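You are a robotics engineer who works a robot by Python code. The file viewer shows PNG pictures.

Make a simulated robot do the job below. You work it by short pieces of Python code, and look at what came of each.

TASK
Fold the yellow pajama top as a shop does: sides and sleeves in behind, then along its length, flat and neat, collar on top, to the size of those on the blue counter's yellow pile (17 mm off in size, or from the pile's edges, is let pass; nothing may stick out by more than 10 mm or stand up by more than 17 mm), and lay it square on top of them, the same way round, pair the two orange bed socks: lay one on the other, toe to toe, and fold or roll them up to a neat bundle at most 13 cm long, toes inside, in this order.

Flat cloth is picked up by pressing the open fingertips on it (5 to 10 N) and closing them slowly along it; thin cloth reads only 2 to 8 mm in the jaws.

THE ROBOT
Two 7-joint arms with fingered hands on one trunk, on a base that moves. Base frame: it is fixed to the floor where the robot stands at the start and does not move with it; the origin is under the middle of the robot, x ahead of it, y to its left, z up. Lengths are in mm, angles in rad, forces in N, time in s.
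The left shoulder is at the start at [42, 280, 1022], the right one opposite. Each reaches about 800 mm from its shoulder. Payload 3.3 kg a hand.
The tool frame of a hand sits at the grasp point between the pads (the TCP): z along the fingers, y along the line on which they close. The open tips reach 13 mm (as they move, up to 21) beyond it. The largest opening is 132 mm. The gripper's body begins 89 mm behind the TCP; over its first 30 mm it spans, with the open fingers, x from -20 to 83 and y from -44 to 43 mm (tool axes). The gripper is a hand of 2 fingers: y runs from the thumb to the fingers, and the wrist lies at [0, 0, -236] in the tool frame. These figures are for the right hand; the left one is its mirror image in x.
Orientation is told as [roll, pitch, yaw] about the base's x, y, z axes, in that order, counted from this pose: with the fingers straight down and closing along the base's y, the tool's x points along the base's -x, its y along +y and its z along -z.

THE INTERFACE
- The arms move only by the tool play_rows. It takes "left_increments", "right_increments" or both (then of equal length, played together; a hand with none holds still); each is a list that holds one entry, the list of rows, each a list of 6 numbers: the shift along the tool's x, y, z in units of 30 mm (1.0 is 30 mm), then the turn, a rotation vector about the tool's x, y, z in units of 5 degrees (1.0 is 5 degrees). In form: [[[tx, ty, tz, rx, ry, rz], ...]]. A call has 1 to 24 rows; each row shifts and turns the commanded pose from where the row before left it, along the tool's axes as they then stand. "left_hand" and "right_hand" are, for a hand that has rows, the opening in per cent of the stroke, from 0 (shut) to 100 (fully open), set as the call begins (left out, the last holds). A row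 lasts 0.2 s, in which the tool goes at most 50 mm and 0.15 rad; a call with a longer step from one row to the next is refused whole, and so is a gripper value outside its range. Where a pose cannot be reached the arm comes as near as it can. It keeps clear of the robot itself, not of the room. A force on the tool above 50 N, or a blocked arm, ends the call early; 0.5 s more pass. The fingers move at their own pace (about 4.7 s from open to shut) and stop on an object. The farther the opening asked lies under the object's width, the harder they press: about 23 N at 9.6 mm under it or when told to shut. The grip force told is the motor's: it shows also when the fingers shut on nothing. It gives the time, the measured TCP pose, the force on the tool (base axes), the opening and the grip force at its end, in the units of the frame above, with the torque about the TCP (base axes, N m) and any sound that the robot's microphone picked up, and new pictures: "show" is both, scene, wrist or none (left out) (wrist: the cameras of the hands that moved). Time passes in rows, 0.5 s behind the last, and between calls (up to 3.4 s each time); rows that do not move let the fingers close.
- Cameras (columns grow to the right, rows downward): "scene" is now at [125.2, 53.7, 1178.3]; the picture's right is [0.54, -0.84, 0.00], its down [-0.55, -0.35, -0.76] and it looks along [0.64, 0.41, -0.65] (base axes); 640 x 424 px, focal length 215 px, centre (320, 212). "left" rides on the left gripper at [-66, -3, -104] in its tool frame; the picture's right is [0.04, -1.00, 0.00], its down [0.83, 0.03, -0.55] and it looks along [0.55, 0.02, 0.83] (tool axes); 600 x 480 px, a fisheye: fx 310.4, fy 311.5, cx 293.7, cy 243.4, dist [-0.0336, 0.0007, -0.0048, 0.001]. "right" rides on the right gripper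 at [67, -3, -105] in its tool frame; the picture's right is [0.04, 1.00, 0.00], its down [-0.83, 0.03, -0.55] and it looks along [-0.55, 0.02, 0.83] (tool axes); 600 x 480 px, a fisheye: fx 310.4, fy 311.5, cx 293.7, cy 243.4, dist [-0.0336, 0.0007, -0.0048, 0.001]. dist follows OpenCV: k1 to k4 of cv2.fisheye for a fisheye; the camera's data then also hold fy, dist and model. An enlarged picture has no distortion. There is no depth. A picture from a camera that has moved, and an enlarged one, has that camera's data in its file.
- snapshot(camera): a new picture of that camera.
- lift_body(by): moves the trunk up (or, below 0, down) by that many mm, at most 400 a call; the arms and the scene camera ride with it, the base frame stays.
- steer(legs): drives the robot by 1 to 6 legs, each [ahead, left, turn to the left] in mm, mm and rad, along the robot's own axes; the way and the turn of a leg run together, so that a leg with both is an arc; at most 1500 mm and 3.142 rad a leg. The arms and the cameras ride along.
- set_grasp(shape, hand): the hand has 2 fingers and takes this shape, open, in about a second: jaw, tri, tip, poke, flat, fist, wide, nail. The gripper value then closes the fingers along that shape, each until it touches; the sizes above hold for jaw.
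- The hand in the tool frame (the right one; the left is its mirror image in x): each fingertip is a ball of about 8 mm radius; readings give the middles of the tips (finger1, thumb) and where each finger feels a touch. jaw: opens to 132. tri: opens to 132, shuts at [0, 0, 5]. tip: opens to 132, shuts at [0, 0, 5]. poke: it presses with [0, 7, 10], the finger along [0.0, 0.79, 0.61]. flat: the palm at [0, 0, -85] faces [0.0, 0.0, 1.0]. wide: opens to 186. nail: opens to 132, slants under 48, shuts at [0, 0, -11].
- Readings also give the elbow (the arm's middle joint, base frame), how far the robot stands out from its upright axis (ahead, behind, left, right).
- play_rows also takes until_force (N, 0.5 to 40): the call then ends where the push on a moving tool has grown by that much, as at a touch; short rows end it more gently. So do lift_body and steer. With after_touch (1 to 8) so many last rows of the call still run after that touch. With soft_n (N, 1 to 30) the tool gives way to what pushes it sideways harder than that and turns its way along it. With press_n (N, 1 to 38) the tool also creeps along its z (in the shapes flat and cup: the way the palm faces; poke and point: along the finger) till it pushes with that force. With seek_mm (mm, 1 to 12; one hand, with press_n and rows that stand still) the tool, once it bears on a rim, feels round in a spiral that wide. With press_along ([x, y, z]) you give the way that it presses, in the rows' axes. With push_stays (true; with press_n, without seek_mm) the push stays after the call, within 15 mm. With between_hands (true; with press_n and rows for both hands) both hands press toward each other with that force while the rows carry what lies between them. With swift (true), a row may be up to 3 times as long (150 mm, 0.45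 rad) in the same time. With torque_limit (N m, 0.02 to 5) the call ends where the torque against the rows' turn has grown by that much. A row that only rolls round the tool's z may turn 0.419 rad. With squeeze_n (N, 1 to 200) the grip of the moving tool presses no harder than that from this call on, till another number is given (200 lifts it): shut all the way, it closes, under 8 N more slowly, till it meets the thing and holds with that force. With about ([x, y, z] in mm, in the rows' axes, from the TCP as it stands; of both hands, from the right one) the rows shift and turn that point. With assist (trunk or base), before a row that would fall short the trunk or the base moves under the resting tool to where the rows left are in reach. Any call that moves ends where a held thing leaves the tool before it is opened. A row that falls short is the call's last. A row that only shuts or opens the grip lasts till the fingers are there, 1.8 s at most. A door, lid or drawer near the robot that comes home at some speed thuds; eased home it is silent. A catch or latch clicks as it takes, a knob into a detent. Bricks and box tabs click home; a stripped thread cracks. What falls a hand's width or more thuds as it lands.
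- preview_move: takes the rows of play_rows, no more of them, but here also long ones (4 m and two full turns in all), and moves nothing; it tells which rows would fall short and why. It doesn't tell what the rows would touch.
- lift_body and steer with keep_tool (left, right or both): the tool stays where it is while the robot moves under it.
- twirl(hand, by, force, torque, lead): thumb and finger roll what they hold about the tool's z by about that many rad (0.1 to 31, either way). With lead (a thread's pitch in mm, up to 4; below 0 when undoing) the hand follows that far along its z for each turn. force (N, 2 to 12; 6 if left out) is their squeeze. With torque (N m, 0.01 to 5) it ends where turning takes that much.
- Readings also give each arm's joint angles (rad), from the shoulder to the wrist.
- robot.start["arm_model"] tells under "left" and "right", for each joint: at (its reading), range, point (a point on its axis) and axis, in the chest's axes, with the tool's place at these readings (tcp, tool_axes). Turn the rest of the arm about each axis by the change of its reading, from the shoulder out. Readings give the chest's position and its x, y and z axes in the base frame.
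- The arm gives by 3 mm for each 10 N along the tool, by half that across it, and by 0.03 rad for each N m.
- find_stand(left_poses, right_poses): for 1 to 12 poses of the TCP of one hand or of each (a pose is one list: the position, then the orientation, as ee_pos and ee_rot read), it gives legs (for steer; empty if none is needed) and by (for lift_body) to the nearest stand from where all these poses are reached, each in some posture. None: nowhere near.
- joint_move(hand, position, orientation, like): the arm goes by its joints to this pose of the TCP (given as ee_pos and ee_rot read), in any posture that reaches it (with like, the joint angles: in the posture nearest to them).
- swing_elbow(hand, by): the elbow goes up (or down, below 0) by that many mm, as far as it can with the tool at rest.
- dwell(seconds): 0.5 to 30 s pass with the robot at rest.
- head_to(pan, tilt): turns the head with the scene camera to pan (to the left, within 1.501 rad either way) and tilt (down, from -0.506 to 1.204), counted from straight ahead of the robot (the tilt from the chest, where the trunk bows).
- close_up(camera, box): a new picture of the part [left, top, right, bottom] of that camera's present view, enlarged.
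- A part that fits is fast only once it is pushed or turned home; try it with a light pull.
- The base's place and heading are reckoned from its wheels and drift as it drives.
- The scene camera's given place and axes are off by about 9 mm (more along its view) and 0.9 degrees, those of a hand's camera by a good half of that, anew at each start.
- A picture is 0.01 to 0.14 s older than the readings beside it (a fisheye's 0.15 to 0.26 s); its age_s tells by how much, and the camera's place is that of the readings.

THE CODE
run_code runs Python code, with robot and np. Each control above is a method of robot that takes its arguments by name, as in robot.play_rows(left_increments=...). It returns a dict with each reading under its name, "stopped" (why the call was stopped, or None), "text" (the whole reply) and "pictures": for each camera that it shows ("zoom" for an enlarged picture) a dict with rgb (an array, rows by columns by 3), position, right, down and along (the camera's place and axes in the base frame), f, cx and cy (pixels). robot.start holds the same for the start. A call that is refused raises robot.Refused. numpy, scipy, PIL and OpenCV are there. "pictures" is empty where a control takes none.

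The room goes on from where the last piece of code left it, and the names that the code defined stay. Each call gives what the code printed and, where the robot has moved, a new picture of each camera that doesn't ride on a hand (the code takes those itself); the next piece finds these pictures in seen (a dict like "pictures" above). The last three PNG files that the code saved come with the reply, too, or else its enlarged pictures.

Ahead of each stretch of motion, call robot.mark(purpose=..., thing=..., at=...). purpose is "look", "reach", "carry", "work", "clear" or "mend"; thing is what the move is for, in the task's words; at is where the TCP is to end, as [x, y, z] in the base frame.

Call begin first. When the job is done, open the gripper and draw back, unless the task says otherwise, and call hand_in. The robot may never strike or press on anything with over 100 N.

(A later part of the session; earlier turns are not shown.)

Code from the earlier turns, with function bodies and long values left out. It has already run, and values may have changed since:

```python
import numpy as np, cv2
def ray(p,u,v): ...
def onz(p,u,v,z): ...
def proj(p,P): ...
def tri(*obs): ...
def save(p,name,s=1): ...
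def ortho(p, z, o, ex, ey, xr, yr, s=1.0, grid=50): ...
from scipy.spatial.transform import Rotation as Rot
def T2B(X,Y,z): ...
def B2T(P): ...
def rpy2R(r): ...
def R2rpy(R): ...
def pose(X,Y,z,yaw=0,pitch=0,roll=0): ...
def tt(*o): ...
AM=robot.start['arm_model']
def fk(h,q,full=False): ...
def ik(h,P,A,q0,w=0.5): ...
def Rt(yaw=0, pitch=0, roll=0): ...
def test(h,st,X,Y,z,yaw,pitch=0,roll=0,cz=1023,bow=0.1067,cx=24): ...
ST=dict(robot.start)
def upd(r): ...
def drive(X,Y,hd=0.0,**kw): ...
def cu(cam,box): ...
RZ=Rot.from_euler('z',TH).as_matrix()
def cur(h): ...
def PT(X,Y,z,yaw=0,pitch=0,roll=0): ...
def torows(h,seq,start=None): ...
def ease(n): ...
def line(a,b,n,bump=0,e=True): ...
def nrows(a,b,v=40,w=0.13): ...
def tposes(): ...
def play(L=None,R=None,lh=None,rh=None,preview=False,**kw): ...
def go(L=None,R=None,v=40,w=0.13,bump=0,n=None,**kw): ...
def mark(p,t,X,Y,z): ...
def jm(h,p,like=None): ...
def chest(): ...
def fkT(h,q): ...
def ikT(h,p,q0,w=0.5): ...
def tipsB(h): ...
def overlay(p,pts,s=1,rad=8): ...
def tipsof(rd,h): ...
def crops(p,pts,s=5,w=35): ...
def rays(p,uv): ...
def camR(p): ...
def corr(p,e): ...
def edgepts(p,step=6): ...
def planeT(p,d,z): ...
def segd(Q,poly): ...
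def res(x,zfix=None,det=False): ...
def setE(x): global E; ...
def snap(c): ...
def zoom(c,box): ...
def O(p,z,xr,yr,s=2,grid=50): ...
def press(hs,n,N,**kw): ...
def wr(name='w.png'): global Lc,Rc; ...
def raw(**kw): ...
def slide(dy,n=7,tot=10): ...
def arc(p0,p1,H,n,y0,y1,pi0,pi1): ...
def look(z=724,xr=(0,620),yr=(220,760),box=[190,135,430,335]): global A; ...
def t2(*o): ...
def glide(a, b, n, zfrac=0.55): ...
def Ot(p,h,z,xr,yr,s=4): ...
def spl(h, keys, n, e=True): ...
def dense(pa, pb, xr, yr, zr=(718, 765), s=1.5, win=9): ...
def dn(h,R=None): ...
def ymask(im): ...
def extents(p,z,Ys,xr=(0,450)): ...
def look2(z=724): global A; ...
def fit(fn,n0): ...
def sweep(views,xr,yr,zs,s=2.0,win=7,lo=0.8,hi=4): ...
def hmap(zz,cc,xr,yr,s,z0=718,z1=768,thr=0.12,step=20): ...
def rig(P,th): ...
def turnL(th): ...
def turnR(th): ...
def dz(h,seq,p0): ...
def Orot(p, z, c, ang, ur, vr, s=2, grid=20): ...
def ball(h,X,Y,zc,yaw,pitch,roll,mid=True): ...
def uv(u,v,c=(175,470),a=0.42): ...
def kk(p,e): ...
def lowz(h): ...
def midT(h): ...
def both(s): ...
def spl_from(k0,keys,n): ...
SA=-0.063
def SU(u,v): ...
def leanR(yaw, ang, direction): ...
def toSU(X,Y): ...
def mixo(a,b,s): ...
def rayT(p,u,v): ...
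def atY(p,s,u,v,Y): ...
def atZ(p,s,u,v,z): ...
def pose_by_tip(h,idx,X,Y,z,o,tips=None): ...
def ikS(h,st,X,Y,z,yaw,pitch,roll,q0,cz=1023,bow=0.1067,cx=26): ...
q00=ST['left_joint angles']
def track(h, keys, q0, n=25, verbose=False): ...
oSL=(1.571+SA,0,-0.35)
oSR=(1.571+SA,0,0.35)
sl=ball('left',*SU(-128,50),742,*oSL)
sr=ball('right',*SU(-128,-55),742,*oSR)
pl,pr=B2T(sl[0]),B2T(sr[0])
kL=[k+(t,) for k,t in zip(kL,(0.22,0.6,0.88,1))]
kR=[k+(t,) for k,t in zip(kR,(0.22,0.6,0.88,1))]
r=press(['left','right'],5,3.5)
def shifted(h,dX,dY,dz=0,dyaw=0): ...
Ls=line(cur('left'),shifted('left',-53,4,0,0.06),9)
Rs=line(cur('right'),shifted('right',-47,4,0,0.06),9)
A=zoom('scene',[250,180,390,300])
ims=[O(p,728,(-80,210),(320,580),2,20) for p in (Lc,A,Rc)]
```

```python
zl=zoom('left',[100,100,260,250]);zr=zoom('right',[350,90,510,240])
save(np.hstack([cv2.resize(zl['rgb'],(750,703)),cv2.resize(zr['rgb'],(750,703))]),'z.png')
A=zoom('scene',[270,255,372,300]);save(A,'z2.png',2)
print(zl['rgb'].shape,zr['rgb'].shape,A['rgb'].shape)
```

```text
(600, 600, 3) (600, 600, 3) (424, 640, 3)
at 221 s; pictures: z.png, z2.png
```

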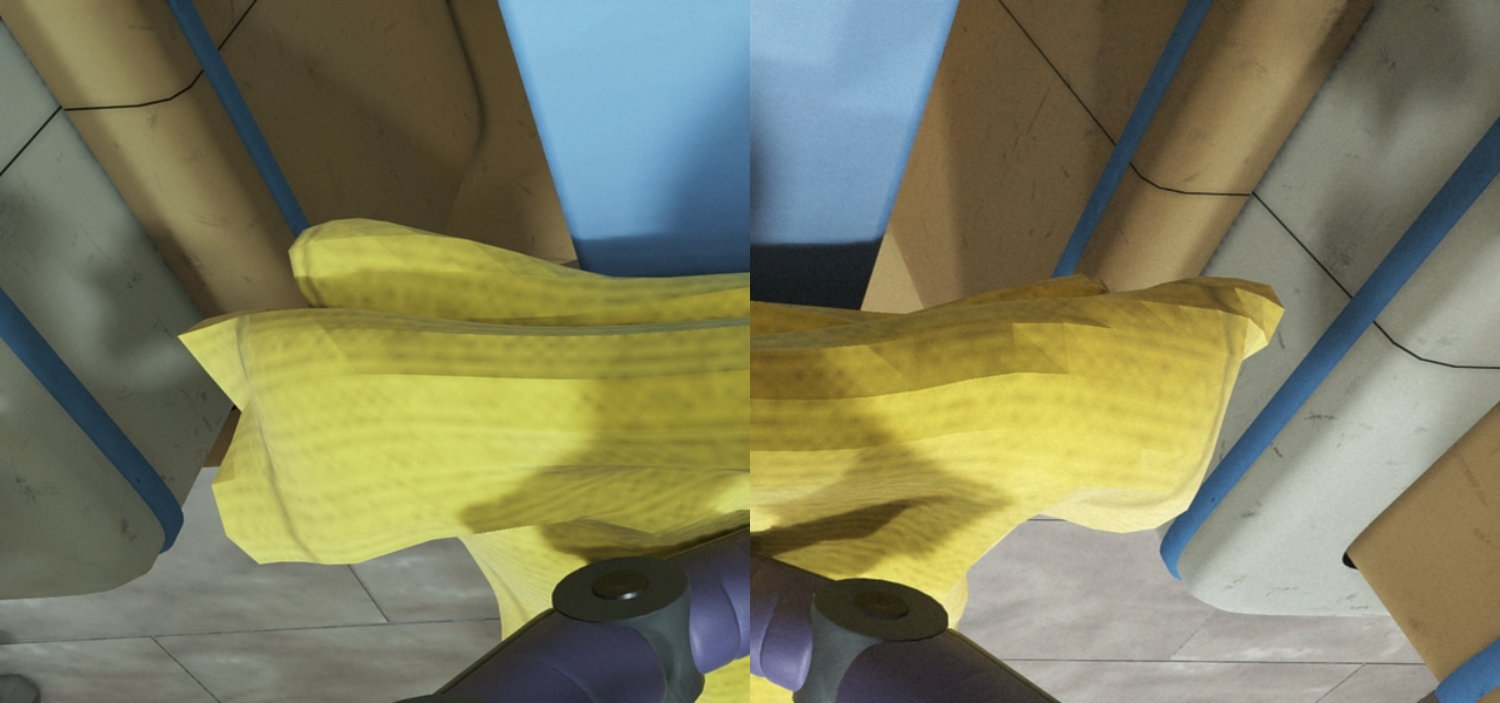

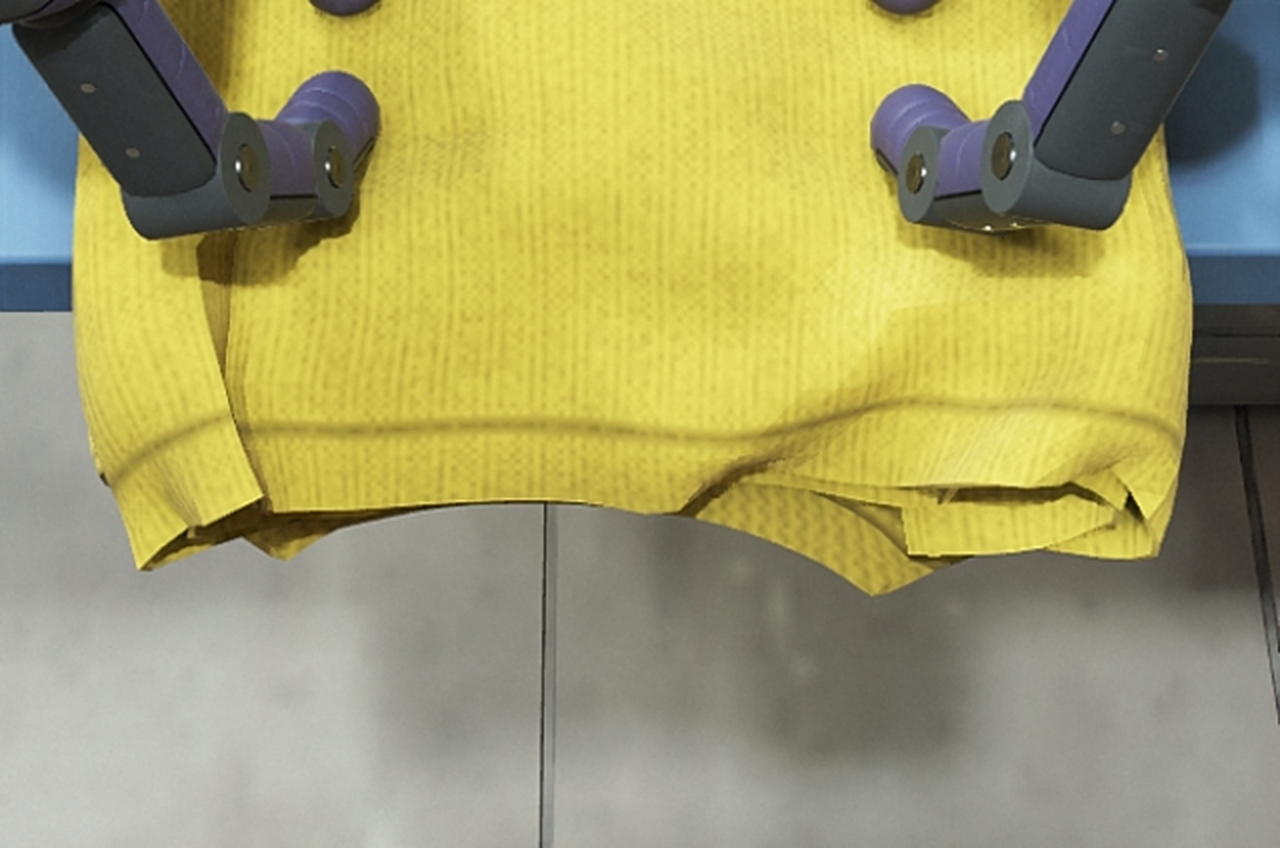

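```python
sx,sy=600/750,600/703
print('L hem corner',t2((zl,1,180*sx,335*sy),(A,2,143,570)))
print('L hem top',t2((zl,1,258*sx,563*sy),(A,2,262,497)))
print('L shoulder',t2((zl,1,292*sx,255*sy),(A,2,103,480)), atY(zl,1,292*sx,255*sy,537))
print('R hem corner',t2((zr,1,533*sx,310*sy),(A,2,1160,555)))
print('R shoulder',atY(zr,1,352*sx,280*sy,362))
print('edge',atZ(zl,1,575*sx,255*sy,719.5),atZ(zr,1,125*sx,255*sy,719.5))
```

```text
L hem corner (array([-45.6, 527.8, 712.9]), array([0.4, 0.4]))
L hem top (array([-40.6, 505.9, 734.2]), array([0.8, 0.8]))
L shoulder (array([-28.9, 536.6, 709.2]), array([0.9, 0.9])) [-27.3 537.  711.1]
R hem corner (array([-44.9, 361.5, 719. ]), array([1.3, 1.3]))
R shoulder [-22.9 362.  713.9]
edge [  8.4 540.2 719.5] [  8.5 356.5 719.5]
at 221 s; pictures: none, as the robot has not moved
```

```python
oL2=(1.571,-0.3,-0.35);oR2=(1.571,-0.3,0.35)
def near_tip(h,o):
    R=RZ@Rt(*o);return int(np.argmin([(R@np.array(t))[2] for t in ST[h+'_fingertips']]))
il,ir=near_tip('left',oL2),near_tip('right',oR2)
fl=pose_by_tip('left',il,143,503,747,oL2);fr=pose_by_tip('right',ir,140,398,747,oR2)
pl,pr=B2T(fl[0]),B2T(fr[0]);print(pl,pr,il,ir)
kL=[(44,502,768,1.571,-0.05,-0.35,0.22),(105,503,784,1.571,-0.2,-0.35,0.55),(*pl[:2],pl[2]+14,*oL2,0.85),(*pl,*oL2,1)]
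kR=[(44,396,768,1.571,-0.05,0.35,0.22),(103,396,784,1.571,-0.2,0.35,0.55),(*pr[:2],pr[2]+14,*oR2,0.85),(*pr,*oR2,1)]
Ls,Rs=fit(lambda n:(spl('left',kL,n),spl('right',kR,n)),10);print(len(Ls))
r=play(Ls,Rs,preview=True)
if 'every row is in reach' in r['text']:
    mark('work','yellow pajama top: even the hem with the shoulders',*pl)
    play(Ls,Rs);wr()
    A0=zoom('scene',[255,185,385,300]);save(A0,'z2.png',1.6)
    L0_,R0_=Lc,Rc
```

```text
[154.96572328 504.27132391 754.33861035] [153.32058633 396.04846717 756.72643303] 0 0
10
every row is in reach
left fingertips at the last pose, as now bent (base frame): [[384.0, 549.0, 745.0], [410.0, 559.0, 754.0]]
right fingertips at the last pose, as now bent (base frame): [[415.0, 449.0, 747.0], [444.0, 459.0, 756.0]]
left T [ 57.5 501.4 774.5] yaw,roll,pitch [ 1.572 -0.345 -0.078] F [0.1, -0.2, 0.1] open 20.7 grip 0.1 tips [[-0.4, 18.0, 5.2], [0.4, -18.3, 4.2]] q [2.047, 0.286, -1.922, 1.885, -0.883, 0.169, 0.073]
right T [ 57.3 395.8 774. ] yaw,roll,pitch [ 1.573  0.347 -0.081] F [-0.2, -0.1, -0.2] open 15.0 grip 0.1 tips [[-0.4, 15.1, 4.5], [0.5, -16.4, 5.0]] q [2.061, 0.333, -1.948, 1.922, -0.864, 0.166, 0.052]
t 221.8 stopped stopped in row 4 (left hand): the held thing left the tool; the commanded pose is now the measured one base [-3.37494e+02  4.55729e+02  3.37000e-01] chest [-311.  456. 1025.]
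["left joints allow a turn about the tool's z of: [3.316, -2.967]", "right joints allow a turn about the tool's z of: [3.142, -3.142]", 'stopped in row 4 (left hand): the held thing left the tool; the commanded pose is now the measured one']
at 222 s; pictures: scene, w.png, z2.png
```

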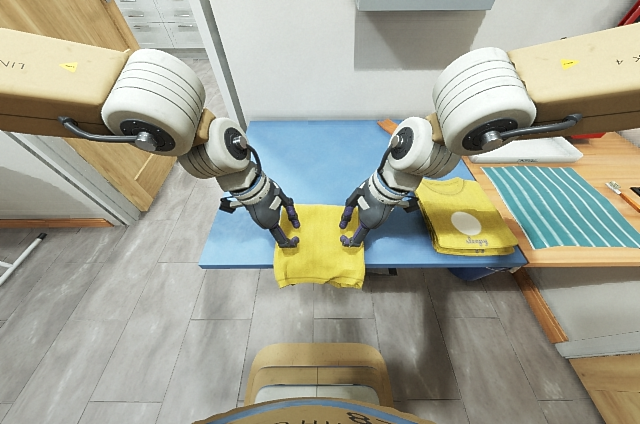

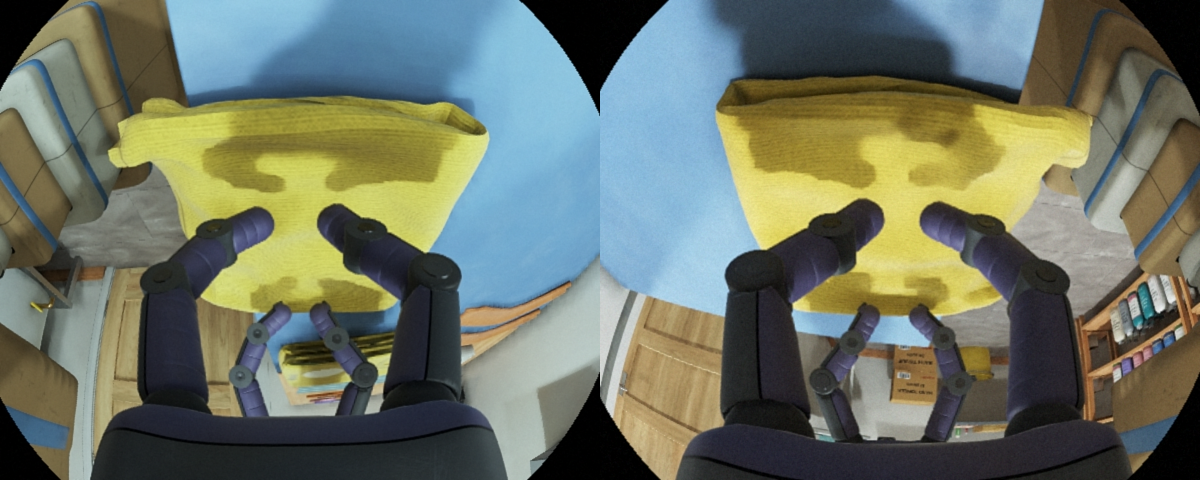

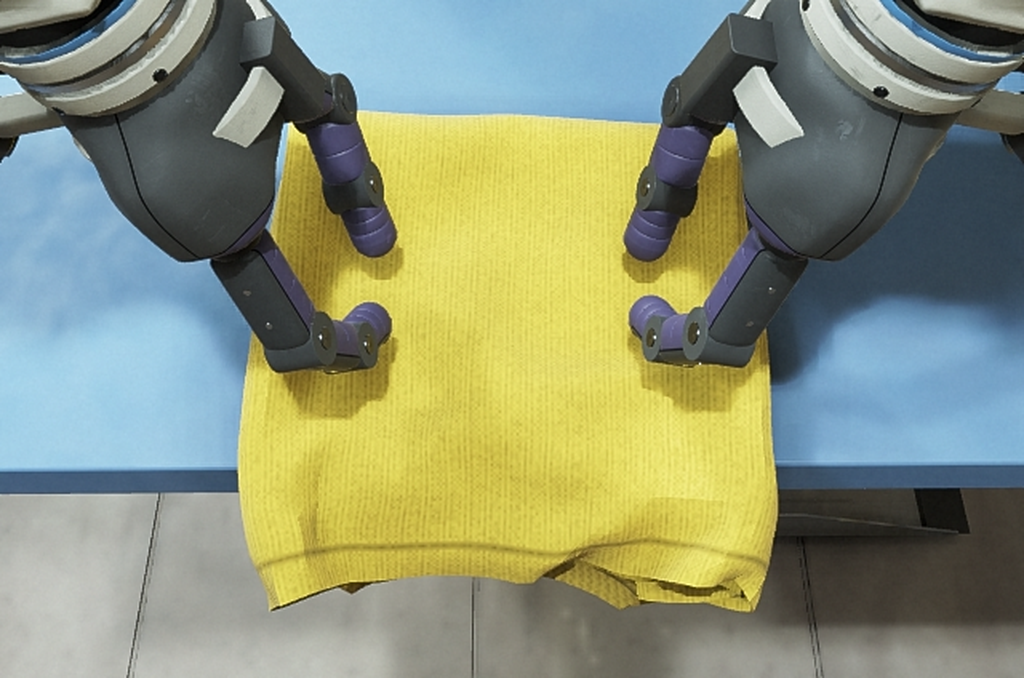

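```python
fl=pose_by_tip('left',0,143,503,747,oL2);fr=pose_by_tip('right',0,140,398,747,oR2)
pl,pr=B2T(fl[0]),B2T(fr[0])
kL=[(115,503,782,1.571,-0.2,-0.35,0.45),(*pl[:2],pl[2]+13,*oL2,0.8),(*pl,*oL2,1)]
kR=[(113,396,782,1.571,-0.2,0.35,0.45),(*pr[:2],pr[2]+13,*oR2,0.8),(*pr,*oR2,1)]
Ls,Rs=fit(lambda n:(spl('left',kL,n),spl('right',kR,n)),8)
play(Ls,Rs);wr()
print([B2T(t).round(1) for h in('left','right') for t in tipsB(h)])
A0=zoom('scene',[255,185,385,300]);save(A0,'z2.png',1.6)
L0_,R0_=Lc,Rc
ims=[O(p,722,(-80,210),(320,580),2,20) for p in (Lc,A0,Rc)]
save(np.hstack(ims),'o2.png')
```

```text
left T [158.6 504.6 757.2] yaw,roll,pitch [ 1.573 -0.348 -0.302] F [0.2, 0.2, 0.0] open 20.7 grip 0.0 tips [[-0.4, 18.0, 5.2], [0.4, -18.3, 4.2]] q [1.97, 0.243, -1.998, 1.63, -0.799, 0.033, -0.187]
right T [153.5 396.2 755.7] yaw,roll,pitch [ 1.568  0.345 -0.302] F [0.0, -0.3, 0.3] open 15.0 grip 0.1 tips [[-0.4, 15.1, 4.5], [0.5, -16.4, 5.0]] q [1.981, 0.276, -2.014, 1.677, -0.791, 0.017, -0.183]
t 224.2 stopped None base [-3.37494e+02  4.55729e+02  3.37000e-01] chest [-310.  456. 1025.]
["left joints allow a turn about the tool's z of: [3.142, -3.491]", "right joints allow a turn about the tool's z of: [3.491, -2.967]"]
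[array([142.9, 503.2, 747.1]), array([177.2, 502.9, 759. ]), array([140.3, 398.2, 747.3]), array([170.6, 397.4, 755.9])]
at 224 s; pictures: scene, w.png, z2.png, o2.png
```

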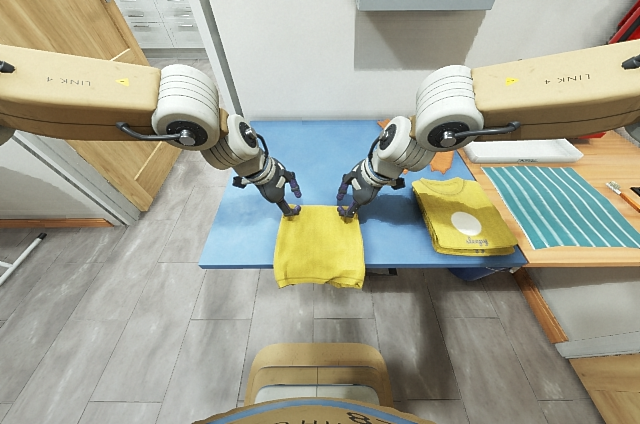

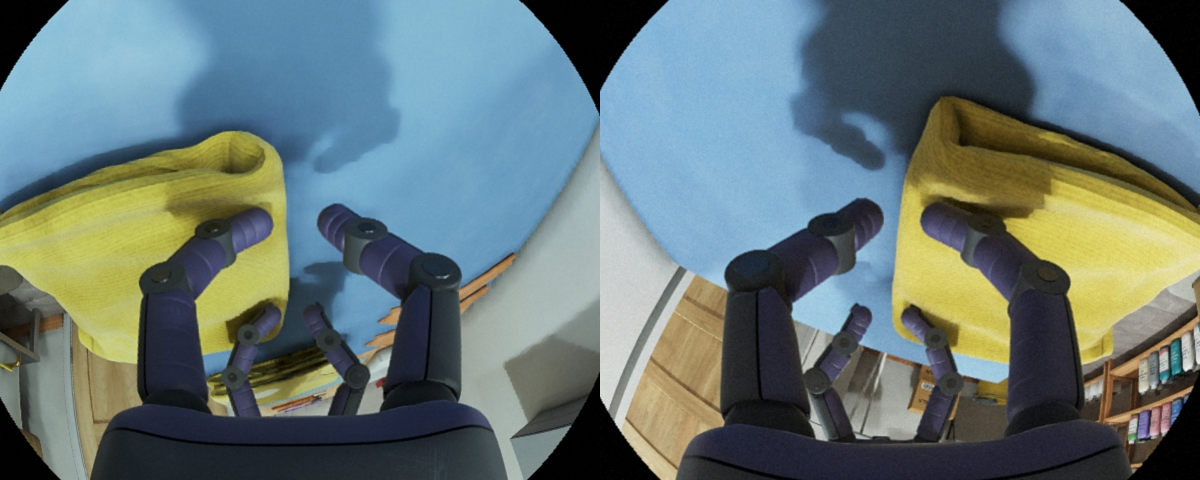

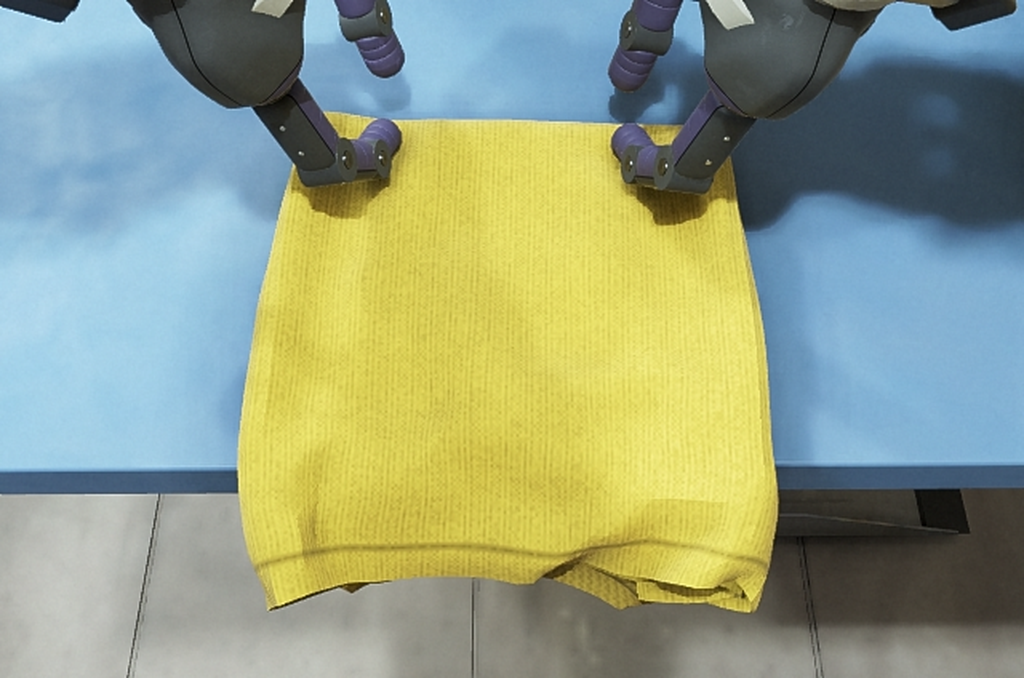

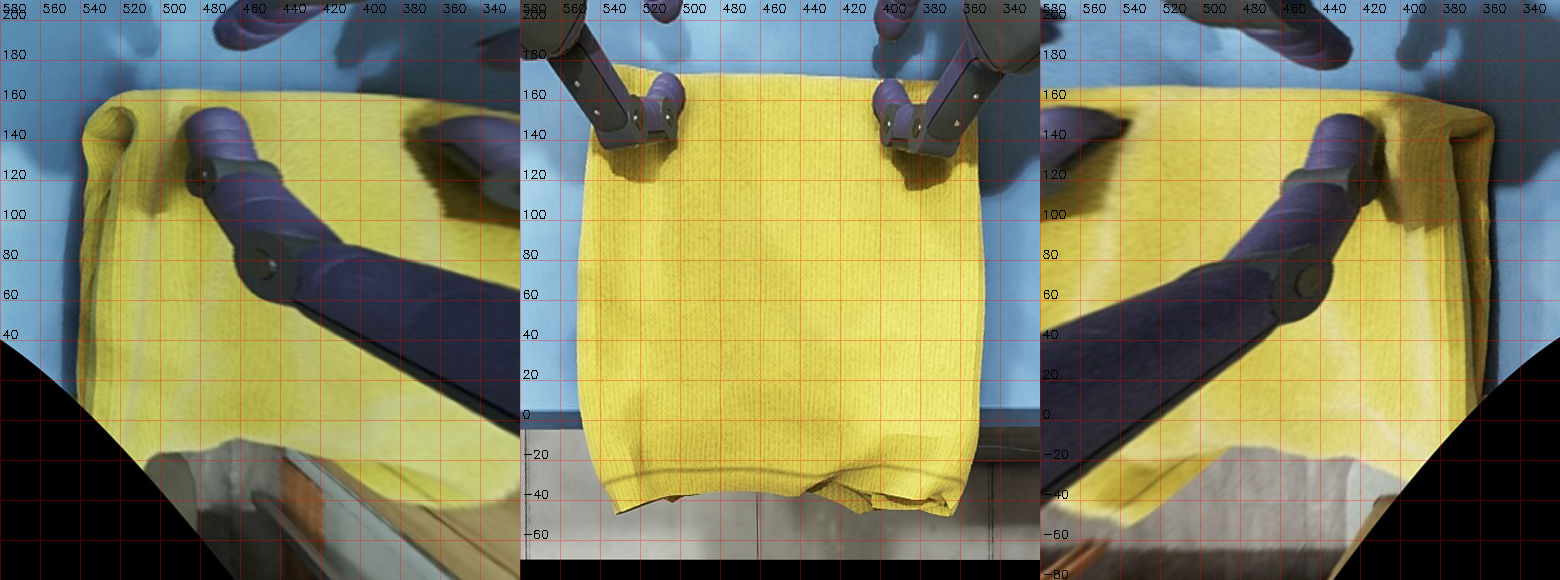

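```python
for k in ['S0','Z0','z1','z2','z3','S1','A1','P1','S2','cZ0','cR0','cP1','cz1','cR2','R0','R1','R2']:
    p_=globals()[k];print(k,B2T(p_['position']).round(),round(p_['f']),p_['rgb'].shape)
ims=[O(globals()[k],748,(0,270),(-10,230),2.2,20) for k in('cZ0','z3','cz1')]
save(np.hstack(ims),'o1.png')
```

```text
S0 [-265.  120. 1178.] 215 (424, 640, 3)
Z0 [-265.  120. 1178.] 429 (424, 640, 3)
z1 [  73.  345. 1068.] 210 (600, 600, 3)
z2 [-191.   53. 1131.] 384 (600, 600, 3)
z3 [-265.  120. 1178.] 458 (424, 640, 3)
S1 [ -87.  448. 1161.] 215 (424, 640, 3)
A1 [ -87.  448. 1161.] 479 (424, 640, 3)
P1 [ -87.  448. 1161.] 700 (424, 640, 3)
S2 [ -42.  446. 1161.] 490 (424, 640, 3)
cZ0 [-250.  114. 1182.] 429 (424, 640, 3)
cR0 [-189.   48. 1134.] 310 (480, 600, 3)
cP1 [ -74.  439. 1163.] 700 (424, 640, 3)
cz1 [  76.  343. 1081.] 210 (600, 600, 3)
cR2 [ 76. 295. 900.] 310 (480, 600, 3)
R0 [-191.   53. 1131.] 310 (480, 600, 3)
R1 [1.000e+00 4.620e+02 1.131e+03] 310 (480, 600, 3)
R2 [ 73. 299. 897.] 310 (480, 600, 3)
at 224 s; pictures: o1.png
```

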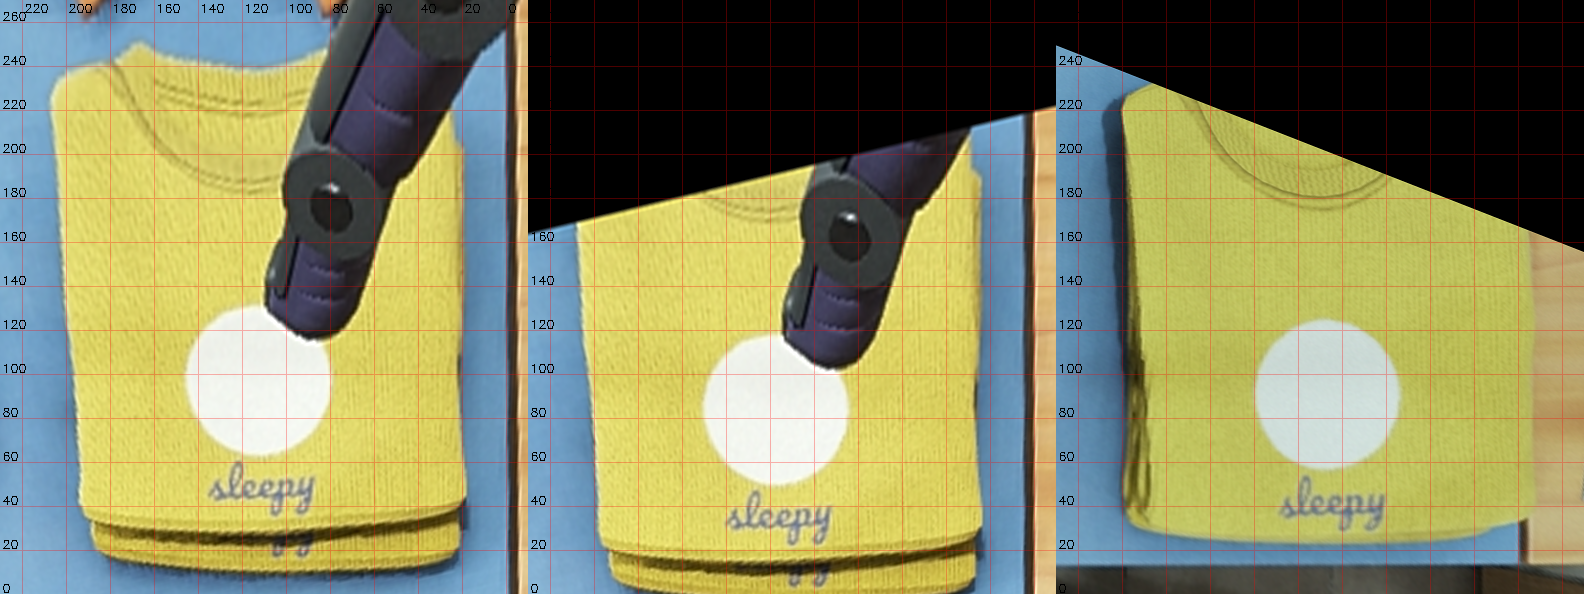

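```python
a1,b1=shifted('left',0,0,-4),shifted('right',0,0,-3)
a2,b2=shifted('left',11,0,-4.5),shifted('right',11,0,-3.5)
play(line(cur('left'),a1,2)+line(a1,a2,4),line(cur('right'),b1,2)+line(b1,b2,4));wr()
print([B2T(t).round(1) for h in('left','right') for t in tipsB(h)])
A=zoom('scene',[255,185,385,300]);save(A,'z2.png',1.6)
ims=[O(p,722,(-80,210),(320,580),2,20) for p in (Lc,A,Rc)]
save(np.hstack(ims),'o2.png')
```

```text
left T [169.3 504.6 752.6] yaw,roll,pitch [ 1.573 -0.348 -0.301] F [-0.4, 0.0, 0.2] open 20.1 grip 0.1 tips [[-0.4, 18.0, 5.2], [0.4, -18.3, 4.2]] q [1.953, 0.229, -2.007, 1.569, -0.789, 0.054, -0.222]
right T [164.3 396.4 752.5] yaw,roll,pitch [ 1.568  0.345 -0.302] F [0.1, -0.2, 0.2] open 15.3 grip 0.1 tips [[0.1, 16.2, 4.9], [0.5, -16.4, 5.0]] q [1.965, 0.262, -2.019, 1.618, -0.782, 0.042, -0.216]
t 226.2 stopped None base [-3.37494e+02  4.55729e+02  3.37000e-01] chest [-310.  456. 1025.]
["left joints allow a turn about the tool's z of: [2.967, -3.491]", "right joints allow a turn about the tool's z of: [3.491, -2.967]"]
[array([153.6, 503.2, 742.5]), array([187.9, 502.8, 754.4]), array([150.2, 398. , 743.3]), array([181.4, 397.6, 752.7])]
at 226 s; pictures: scene, w.png, z2.png, o2.png
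```

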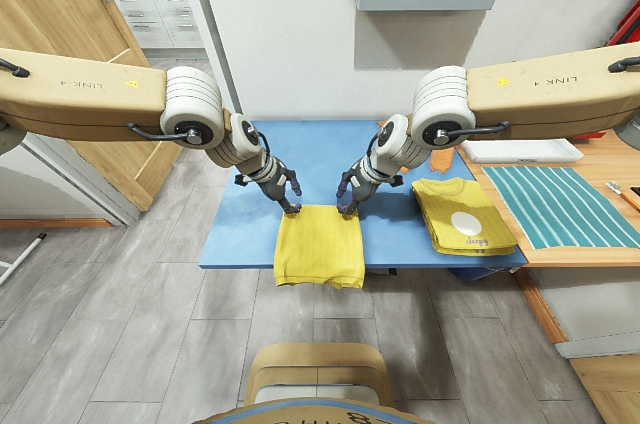

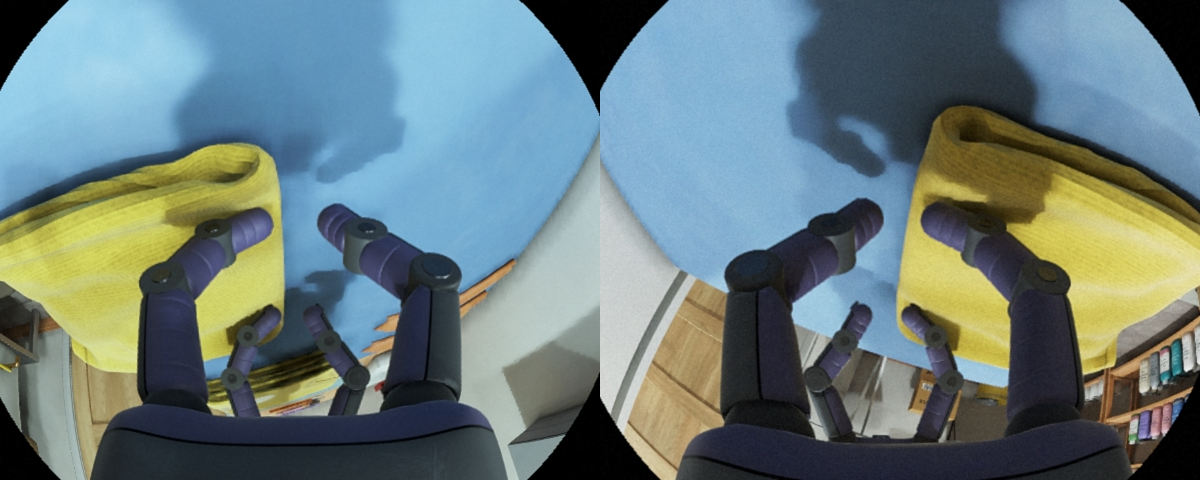

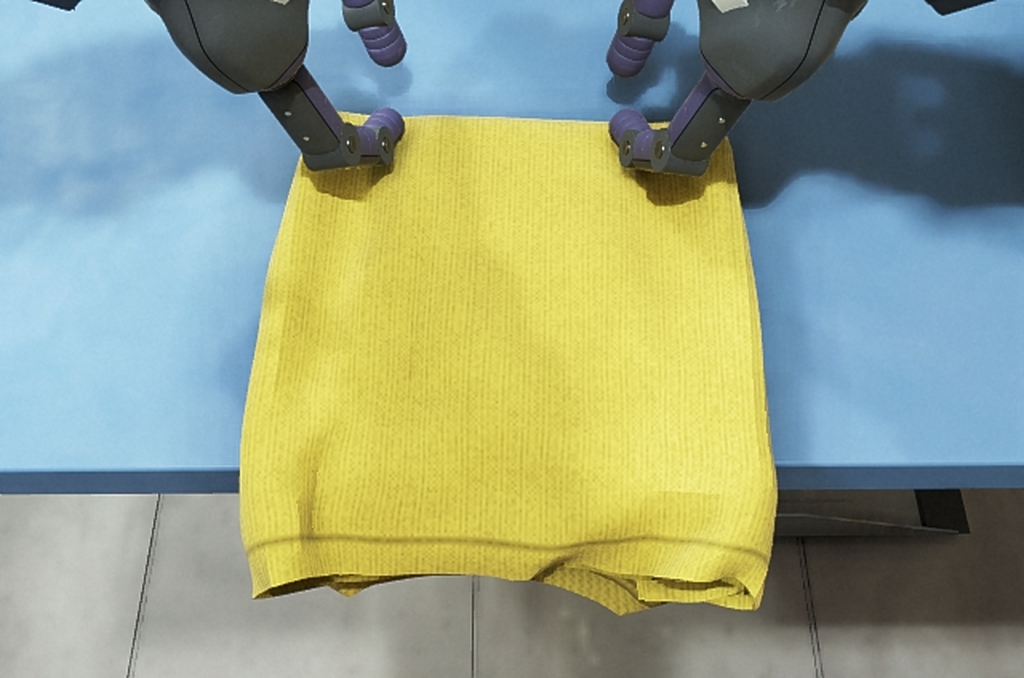

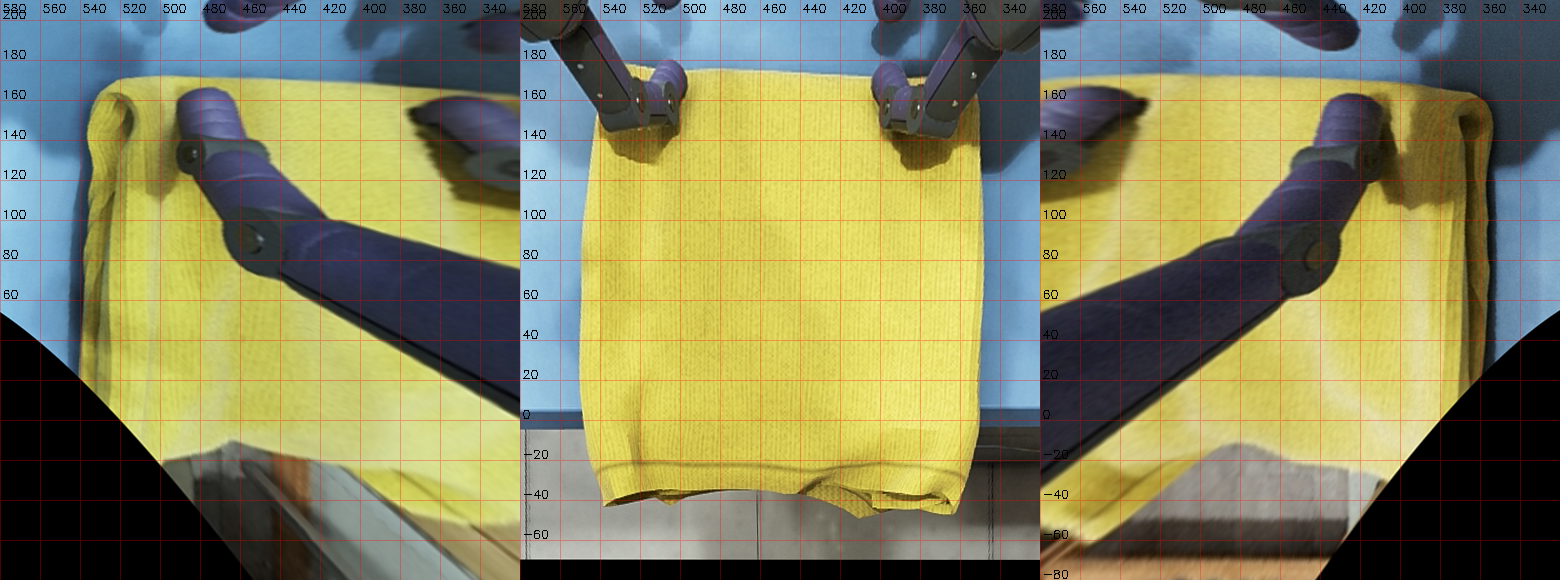

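```python
a2,b2=shifted('left',6,0,-0.5),shifted('right',10,0,-1)
play(line(cur('left'),a2,4),line(cur('right'),b2,4));wr()
print([B2T(t).round(1) for h in('left','right') for t in tipsB(h)])
A=zoom('scene',[255,185,385,300]);save(A,'z2.png',1.6)
ims=[O(p,722,(-80,210),(320,580),2,20) for p in (Lc,A,Rc)]
save(np.hstack(ims),'o2.png')
```

```text
left T [175.9 504.3 752.6] yaw,roll,pitch [ 1.571 -0.348 -0.301] F [-0.2, 0.1, -0.1] open 21.0 grip 0.1 tips [[-0.4, 18.0, 5.2], [0.4, -18.3, 4.2]] q [1.96, 0.213, -2.033, 1.536, -0.766, 0.079, -0.229]
right T [174.  396.5 751.4] yaw,roll,pitch [ 1.568  0.345 -0.302] F [-0.3, -0.2, -0.2] open 15.3 grip 0.1 tips [[0.1, 16.2, 4.9], [0.5, -16.4, 5.0]] q [1.969, 0.243, -2.047, 1.569, -0.756, 0.073, -0.234]
t 227.6 stopped None base [-3.37494e+02  4.55729e+02  3.37000e-01] chest [-310.  456. 1025.]
["left joints allow a turn about the tool's z of: [2.967, -3.665]", "right joints allow a turn about the tool's z of: [3.665, -2.967]"]
[array([160.2, 502.9, 742.5]), array([194.6, 502.5, 754.4]), array([159.9, 398.1, 742.2]), array([191.1, 397.7, 751.6])]
at 228 s; pictures: scene, w.png, z2.png, o2.png
```

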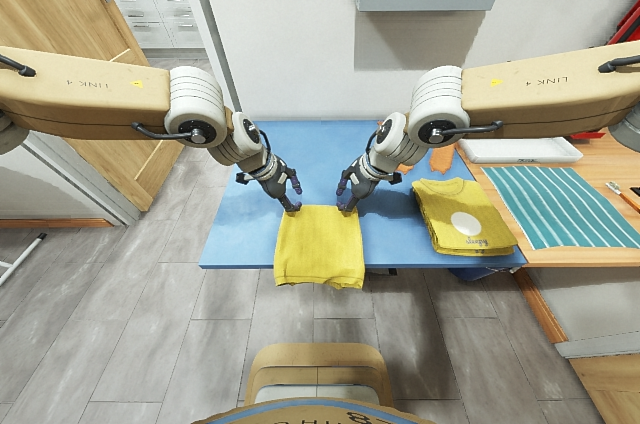

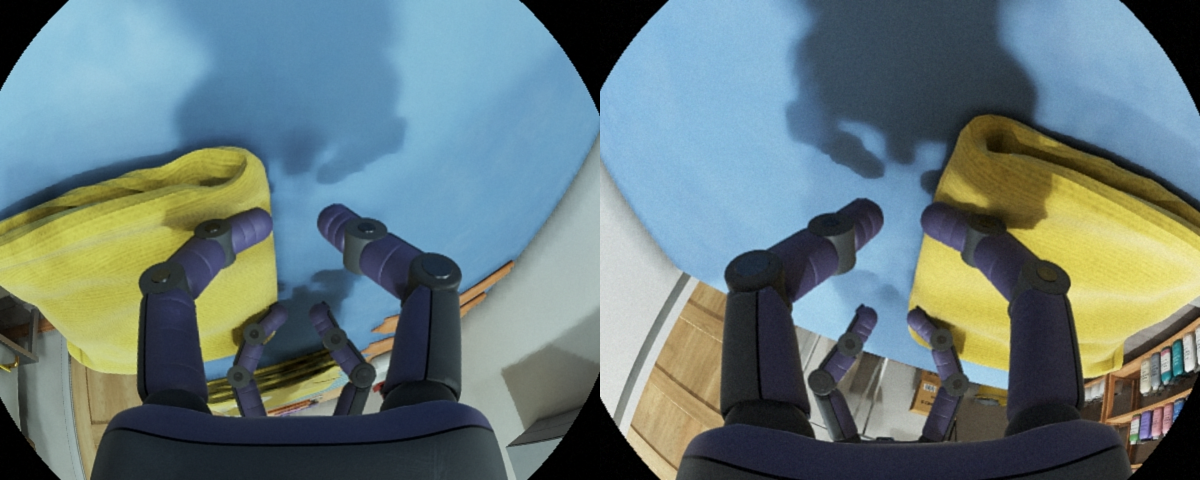

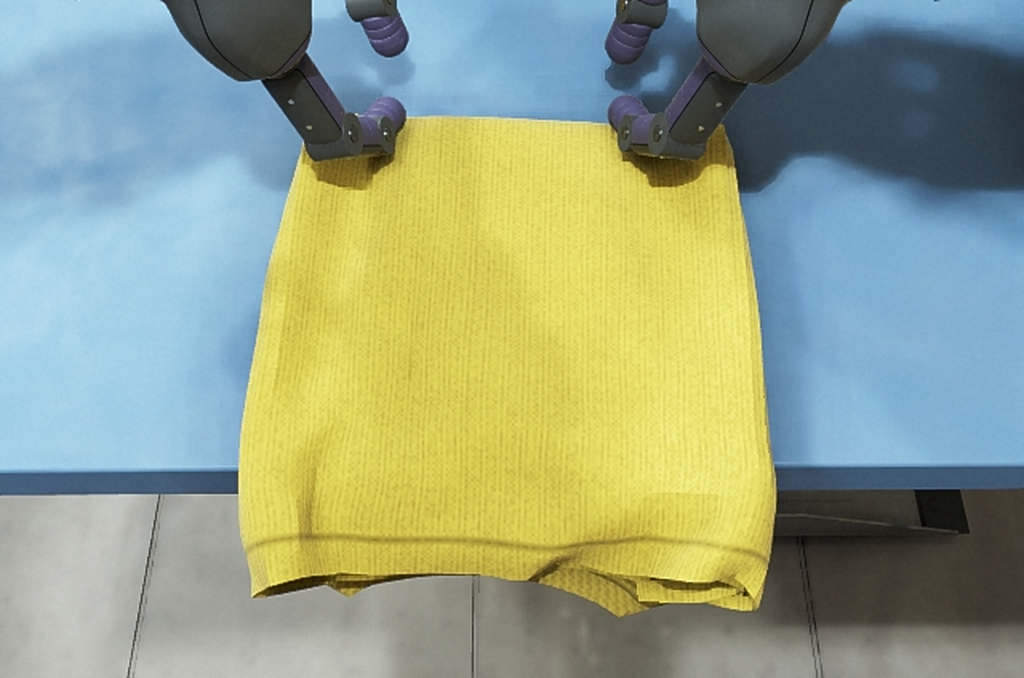

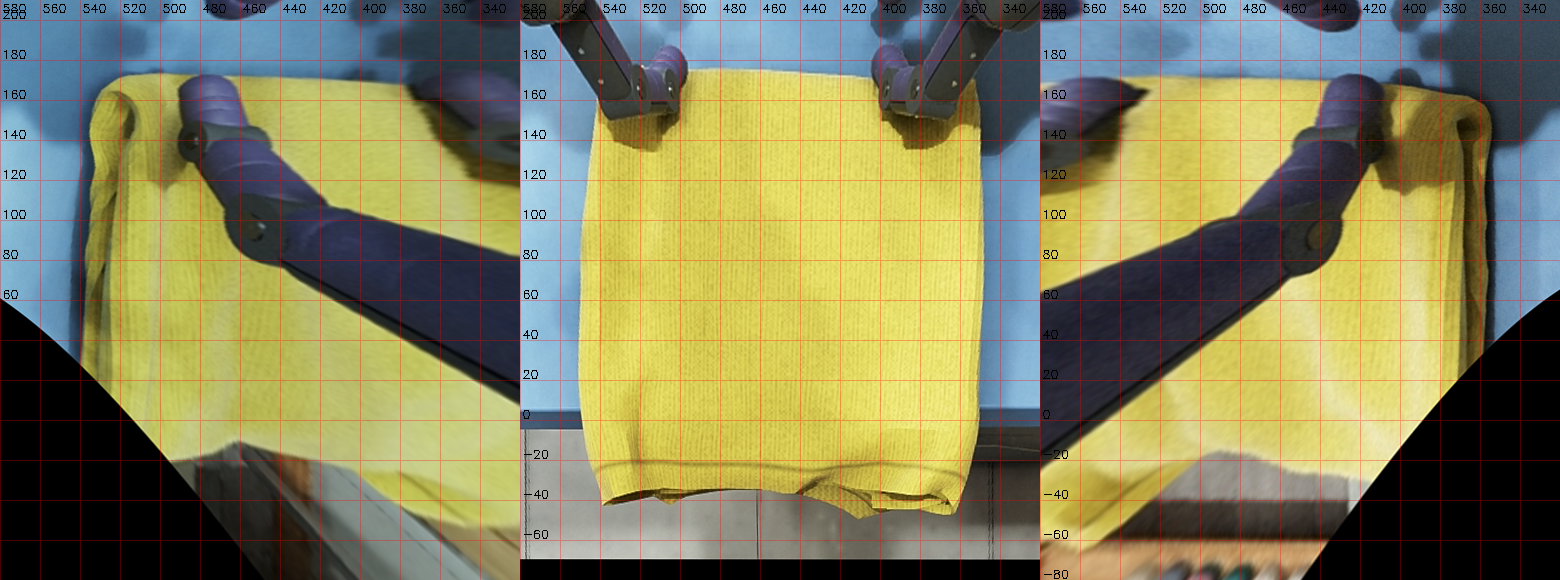

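```python
SP=0.7
mark('reach','shoulders of the folded yellow pajama top',-8,518,724)
kL=[(170,508,778,1.571,-0.33,-0.38,0.4),(110,545,800,1.571,-0.55,-0.6,1)]
kR=[(170,392,778,1.571,-0.33,0.38,0.4),(110,350,800,1.571,-0.55,0.6,1)]
Ls,Rs=fit(lambda n:(spl('left',kL,n),spl('right',kR,n)),6)
r=play(Ls,Rs,preview=True)
if 'every row is in reach' in r['text']:
    play(Ls,Rs,lh=35,rh=35)
    drive(-490,448);tposes();wr()
    A=zoom('scene',[270,150,380,240]);save(A,'z2.png',1.6)
```

```text
every row is in reach
left fingertips at the last pose, as now bent (base frame): [[327.0, 572.0, 786.0], [355.0, 582.0, 806.0]]
right fingertips at the last pose, as now bent (base frame): [[392.0, 393.0, 788.0], [417.0, 402.0, 805.0]]
left T [109.9 545.7 800.2] yaw,roll,pitch [ 1.579 -0.598 -0.555] F [-0.7, 0.3, 0.3] open 46.8 grip 0.1 tips [[-0.2, 31.4, 4.9], [0.1, -31.8, 5.5]] q [1.993, 0.702, -2.03, 2.178, -0.52, -0.321, -0.403]
right T [109.8 349.3 800.5] yaw,roll,pitch [ 1.57   0.604 -0.549] F [-0.2, -0.3, 0.2] open 45.6 grip 0.0 tips [[-0.2, 31.5, 4.8], [-0.1, -32.0, 5.7]] q [2.004, 0.764, -2.051, 2.185, -0.504, -0.278, -0.461]
t 229.5 stopped None base [-3.37494e+02  4.55729e+02  3.37000e-01] chest [-311.  456. 1025.]
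["left joints allow a turn about the tool's z of: [2.618, -3.491]", "right joints allow a turn about the tool's z of: [3.491, -2.618]"]
left T [-43.9 538.5 800.1] yaw,roll,pitch [ 1.579 -0.598 -0.554] F [0.0, 0.3, 0.0] open 46.8 grip 0.2 tips [[-0.2, 31.4, 4.9], [0.1, -31.8, 5.5]] q [1.993, 0.7, -2.032, 2.178, -0.52, -0.318, -0.403]
right T [-43.7 342.4 800.2] yaw,roll,pitch [ 1.57   0.604 -0.549] F [-0.1, -0.4, 0.2] open 45.6 grip 0.1 tips [[-0.2, 31.5, 4.8], [-0.1, -32.0, 5.7]] q [2.002, 0.763, -2.049, 2.182, -0.504, -0.274, -0.461]
t 231.2 stopped None base [-4.91482e+02  4.47483e+02  3.36000e-01] chest [-465.  449. 1025.]
at 231 s; pictures: scene, w.png, z2.png
```

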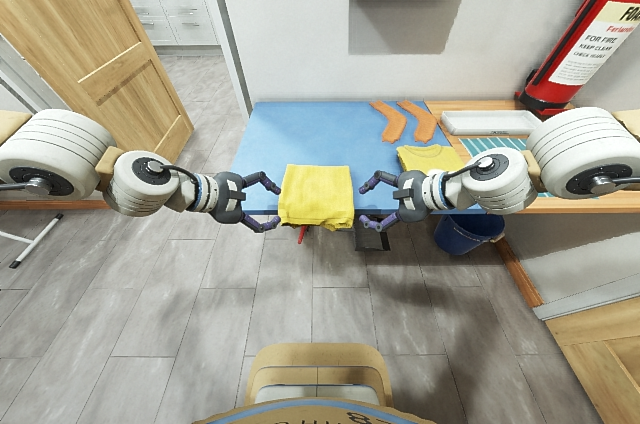

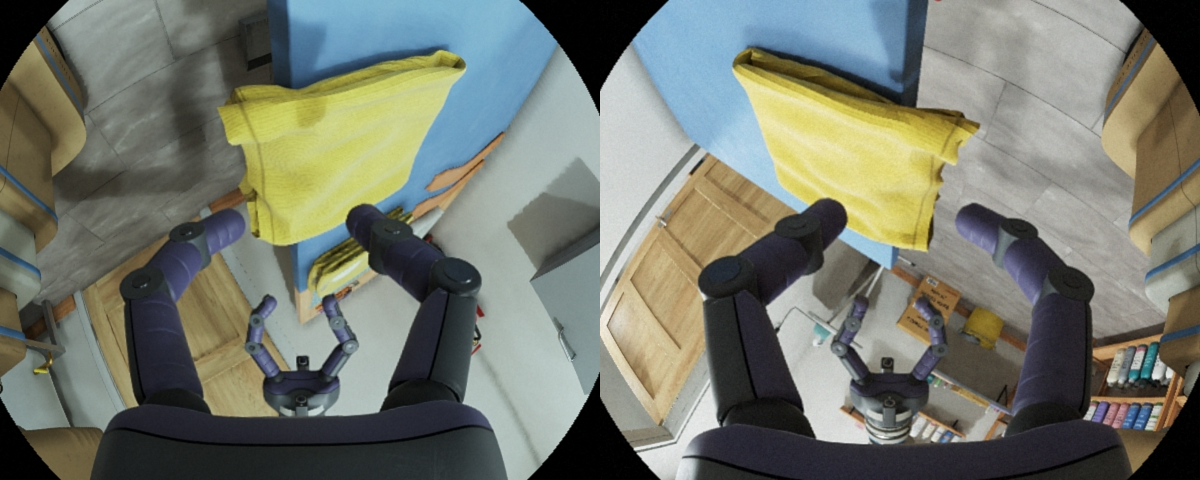

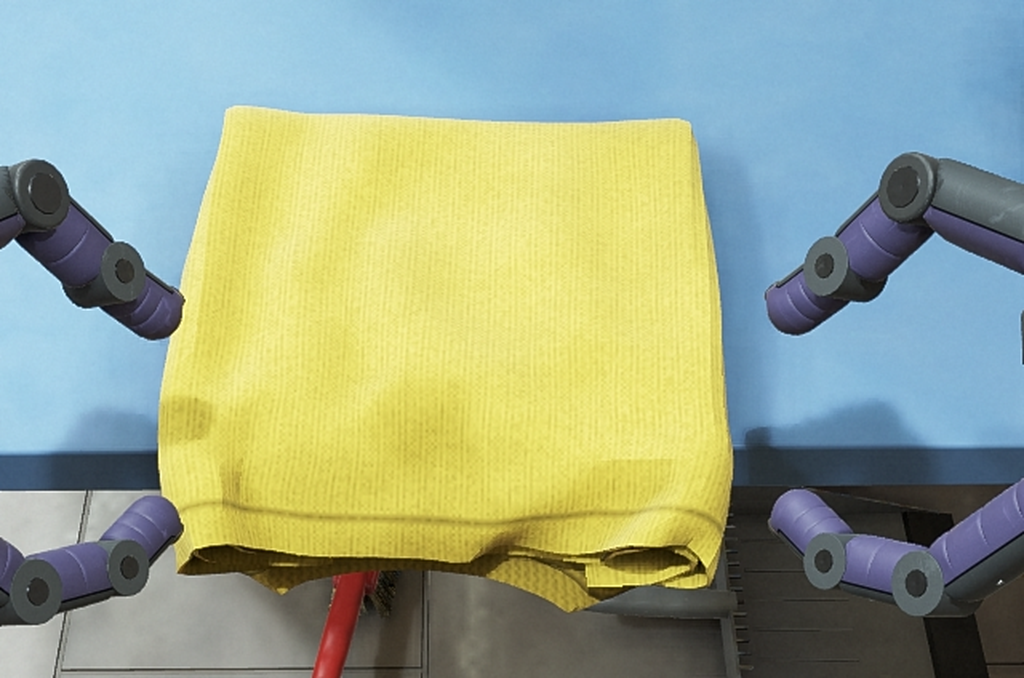

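```python
ims=[O(p,720,(-80,210),(320,580),2,20) for p in (Lc,A,Rc)]
save(np.hstack(ims),'o2.png')
zl=zoom('left',[200,50,340,190]);zr=zoom('right',[270,70,410,210])
save(np.hstack([cv2.resize(zl['rgb'],(750,750)),cv2.resize(zr['rgb'],(750,750))]),'z.png')
A2=zoom('scene',[274,196,358,240]);save(A2,'z2.png',2)
```

```text
at 231 s; pictures: o2.png, z.png, z2.png
```

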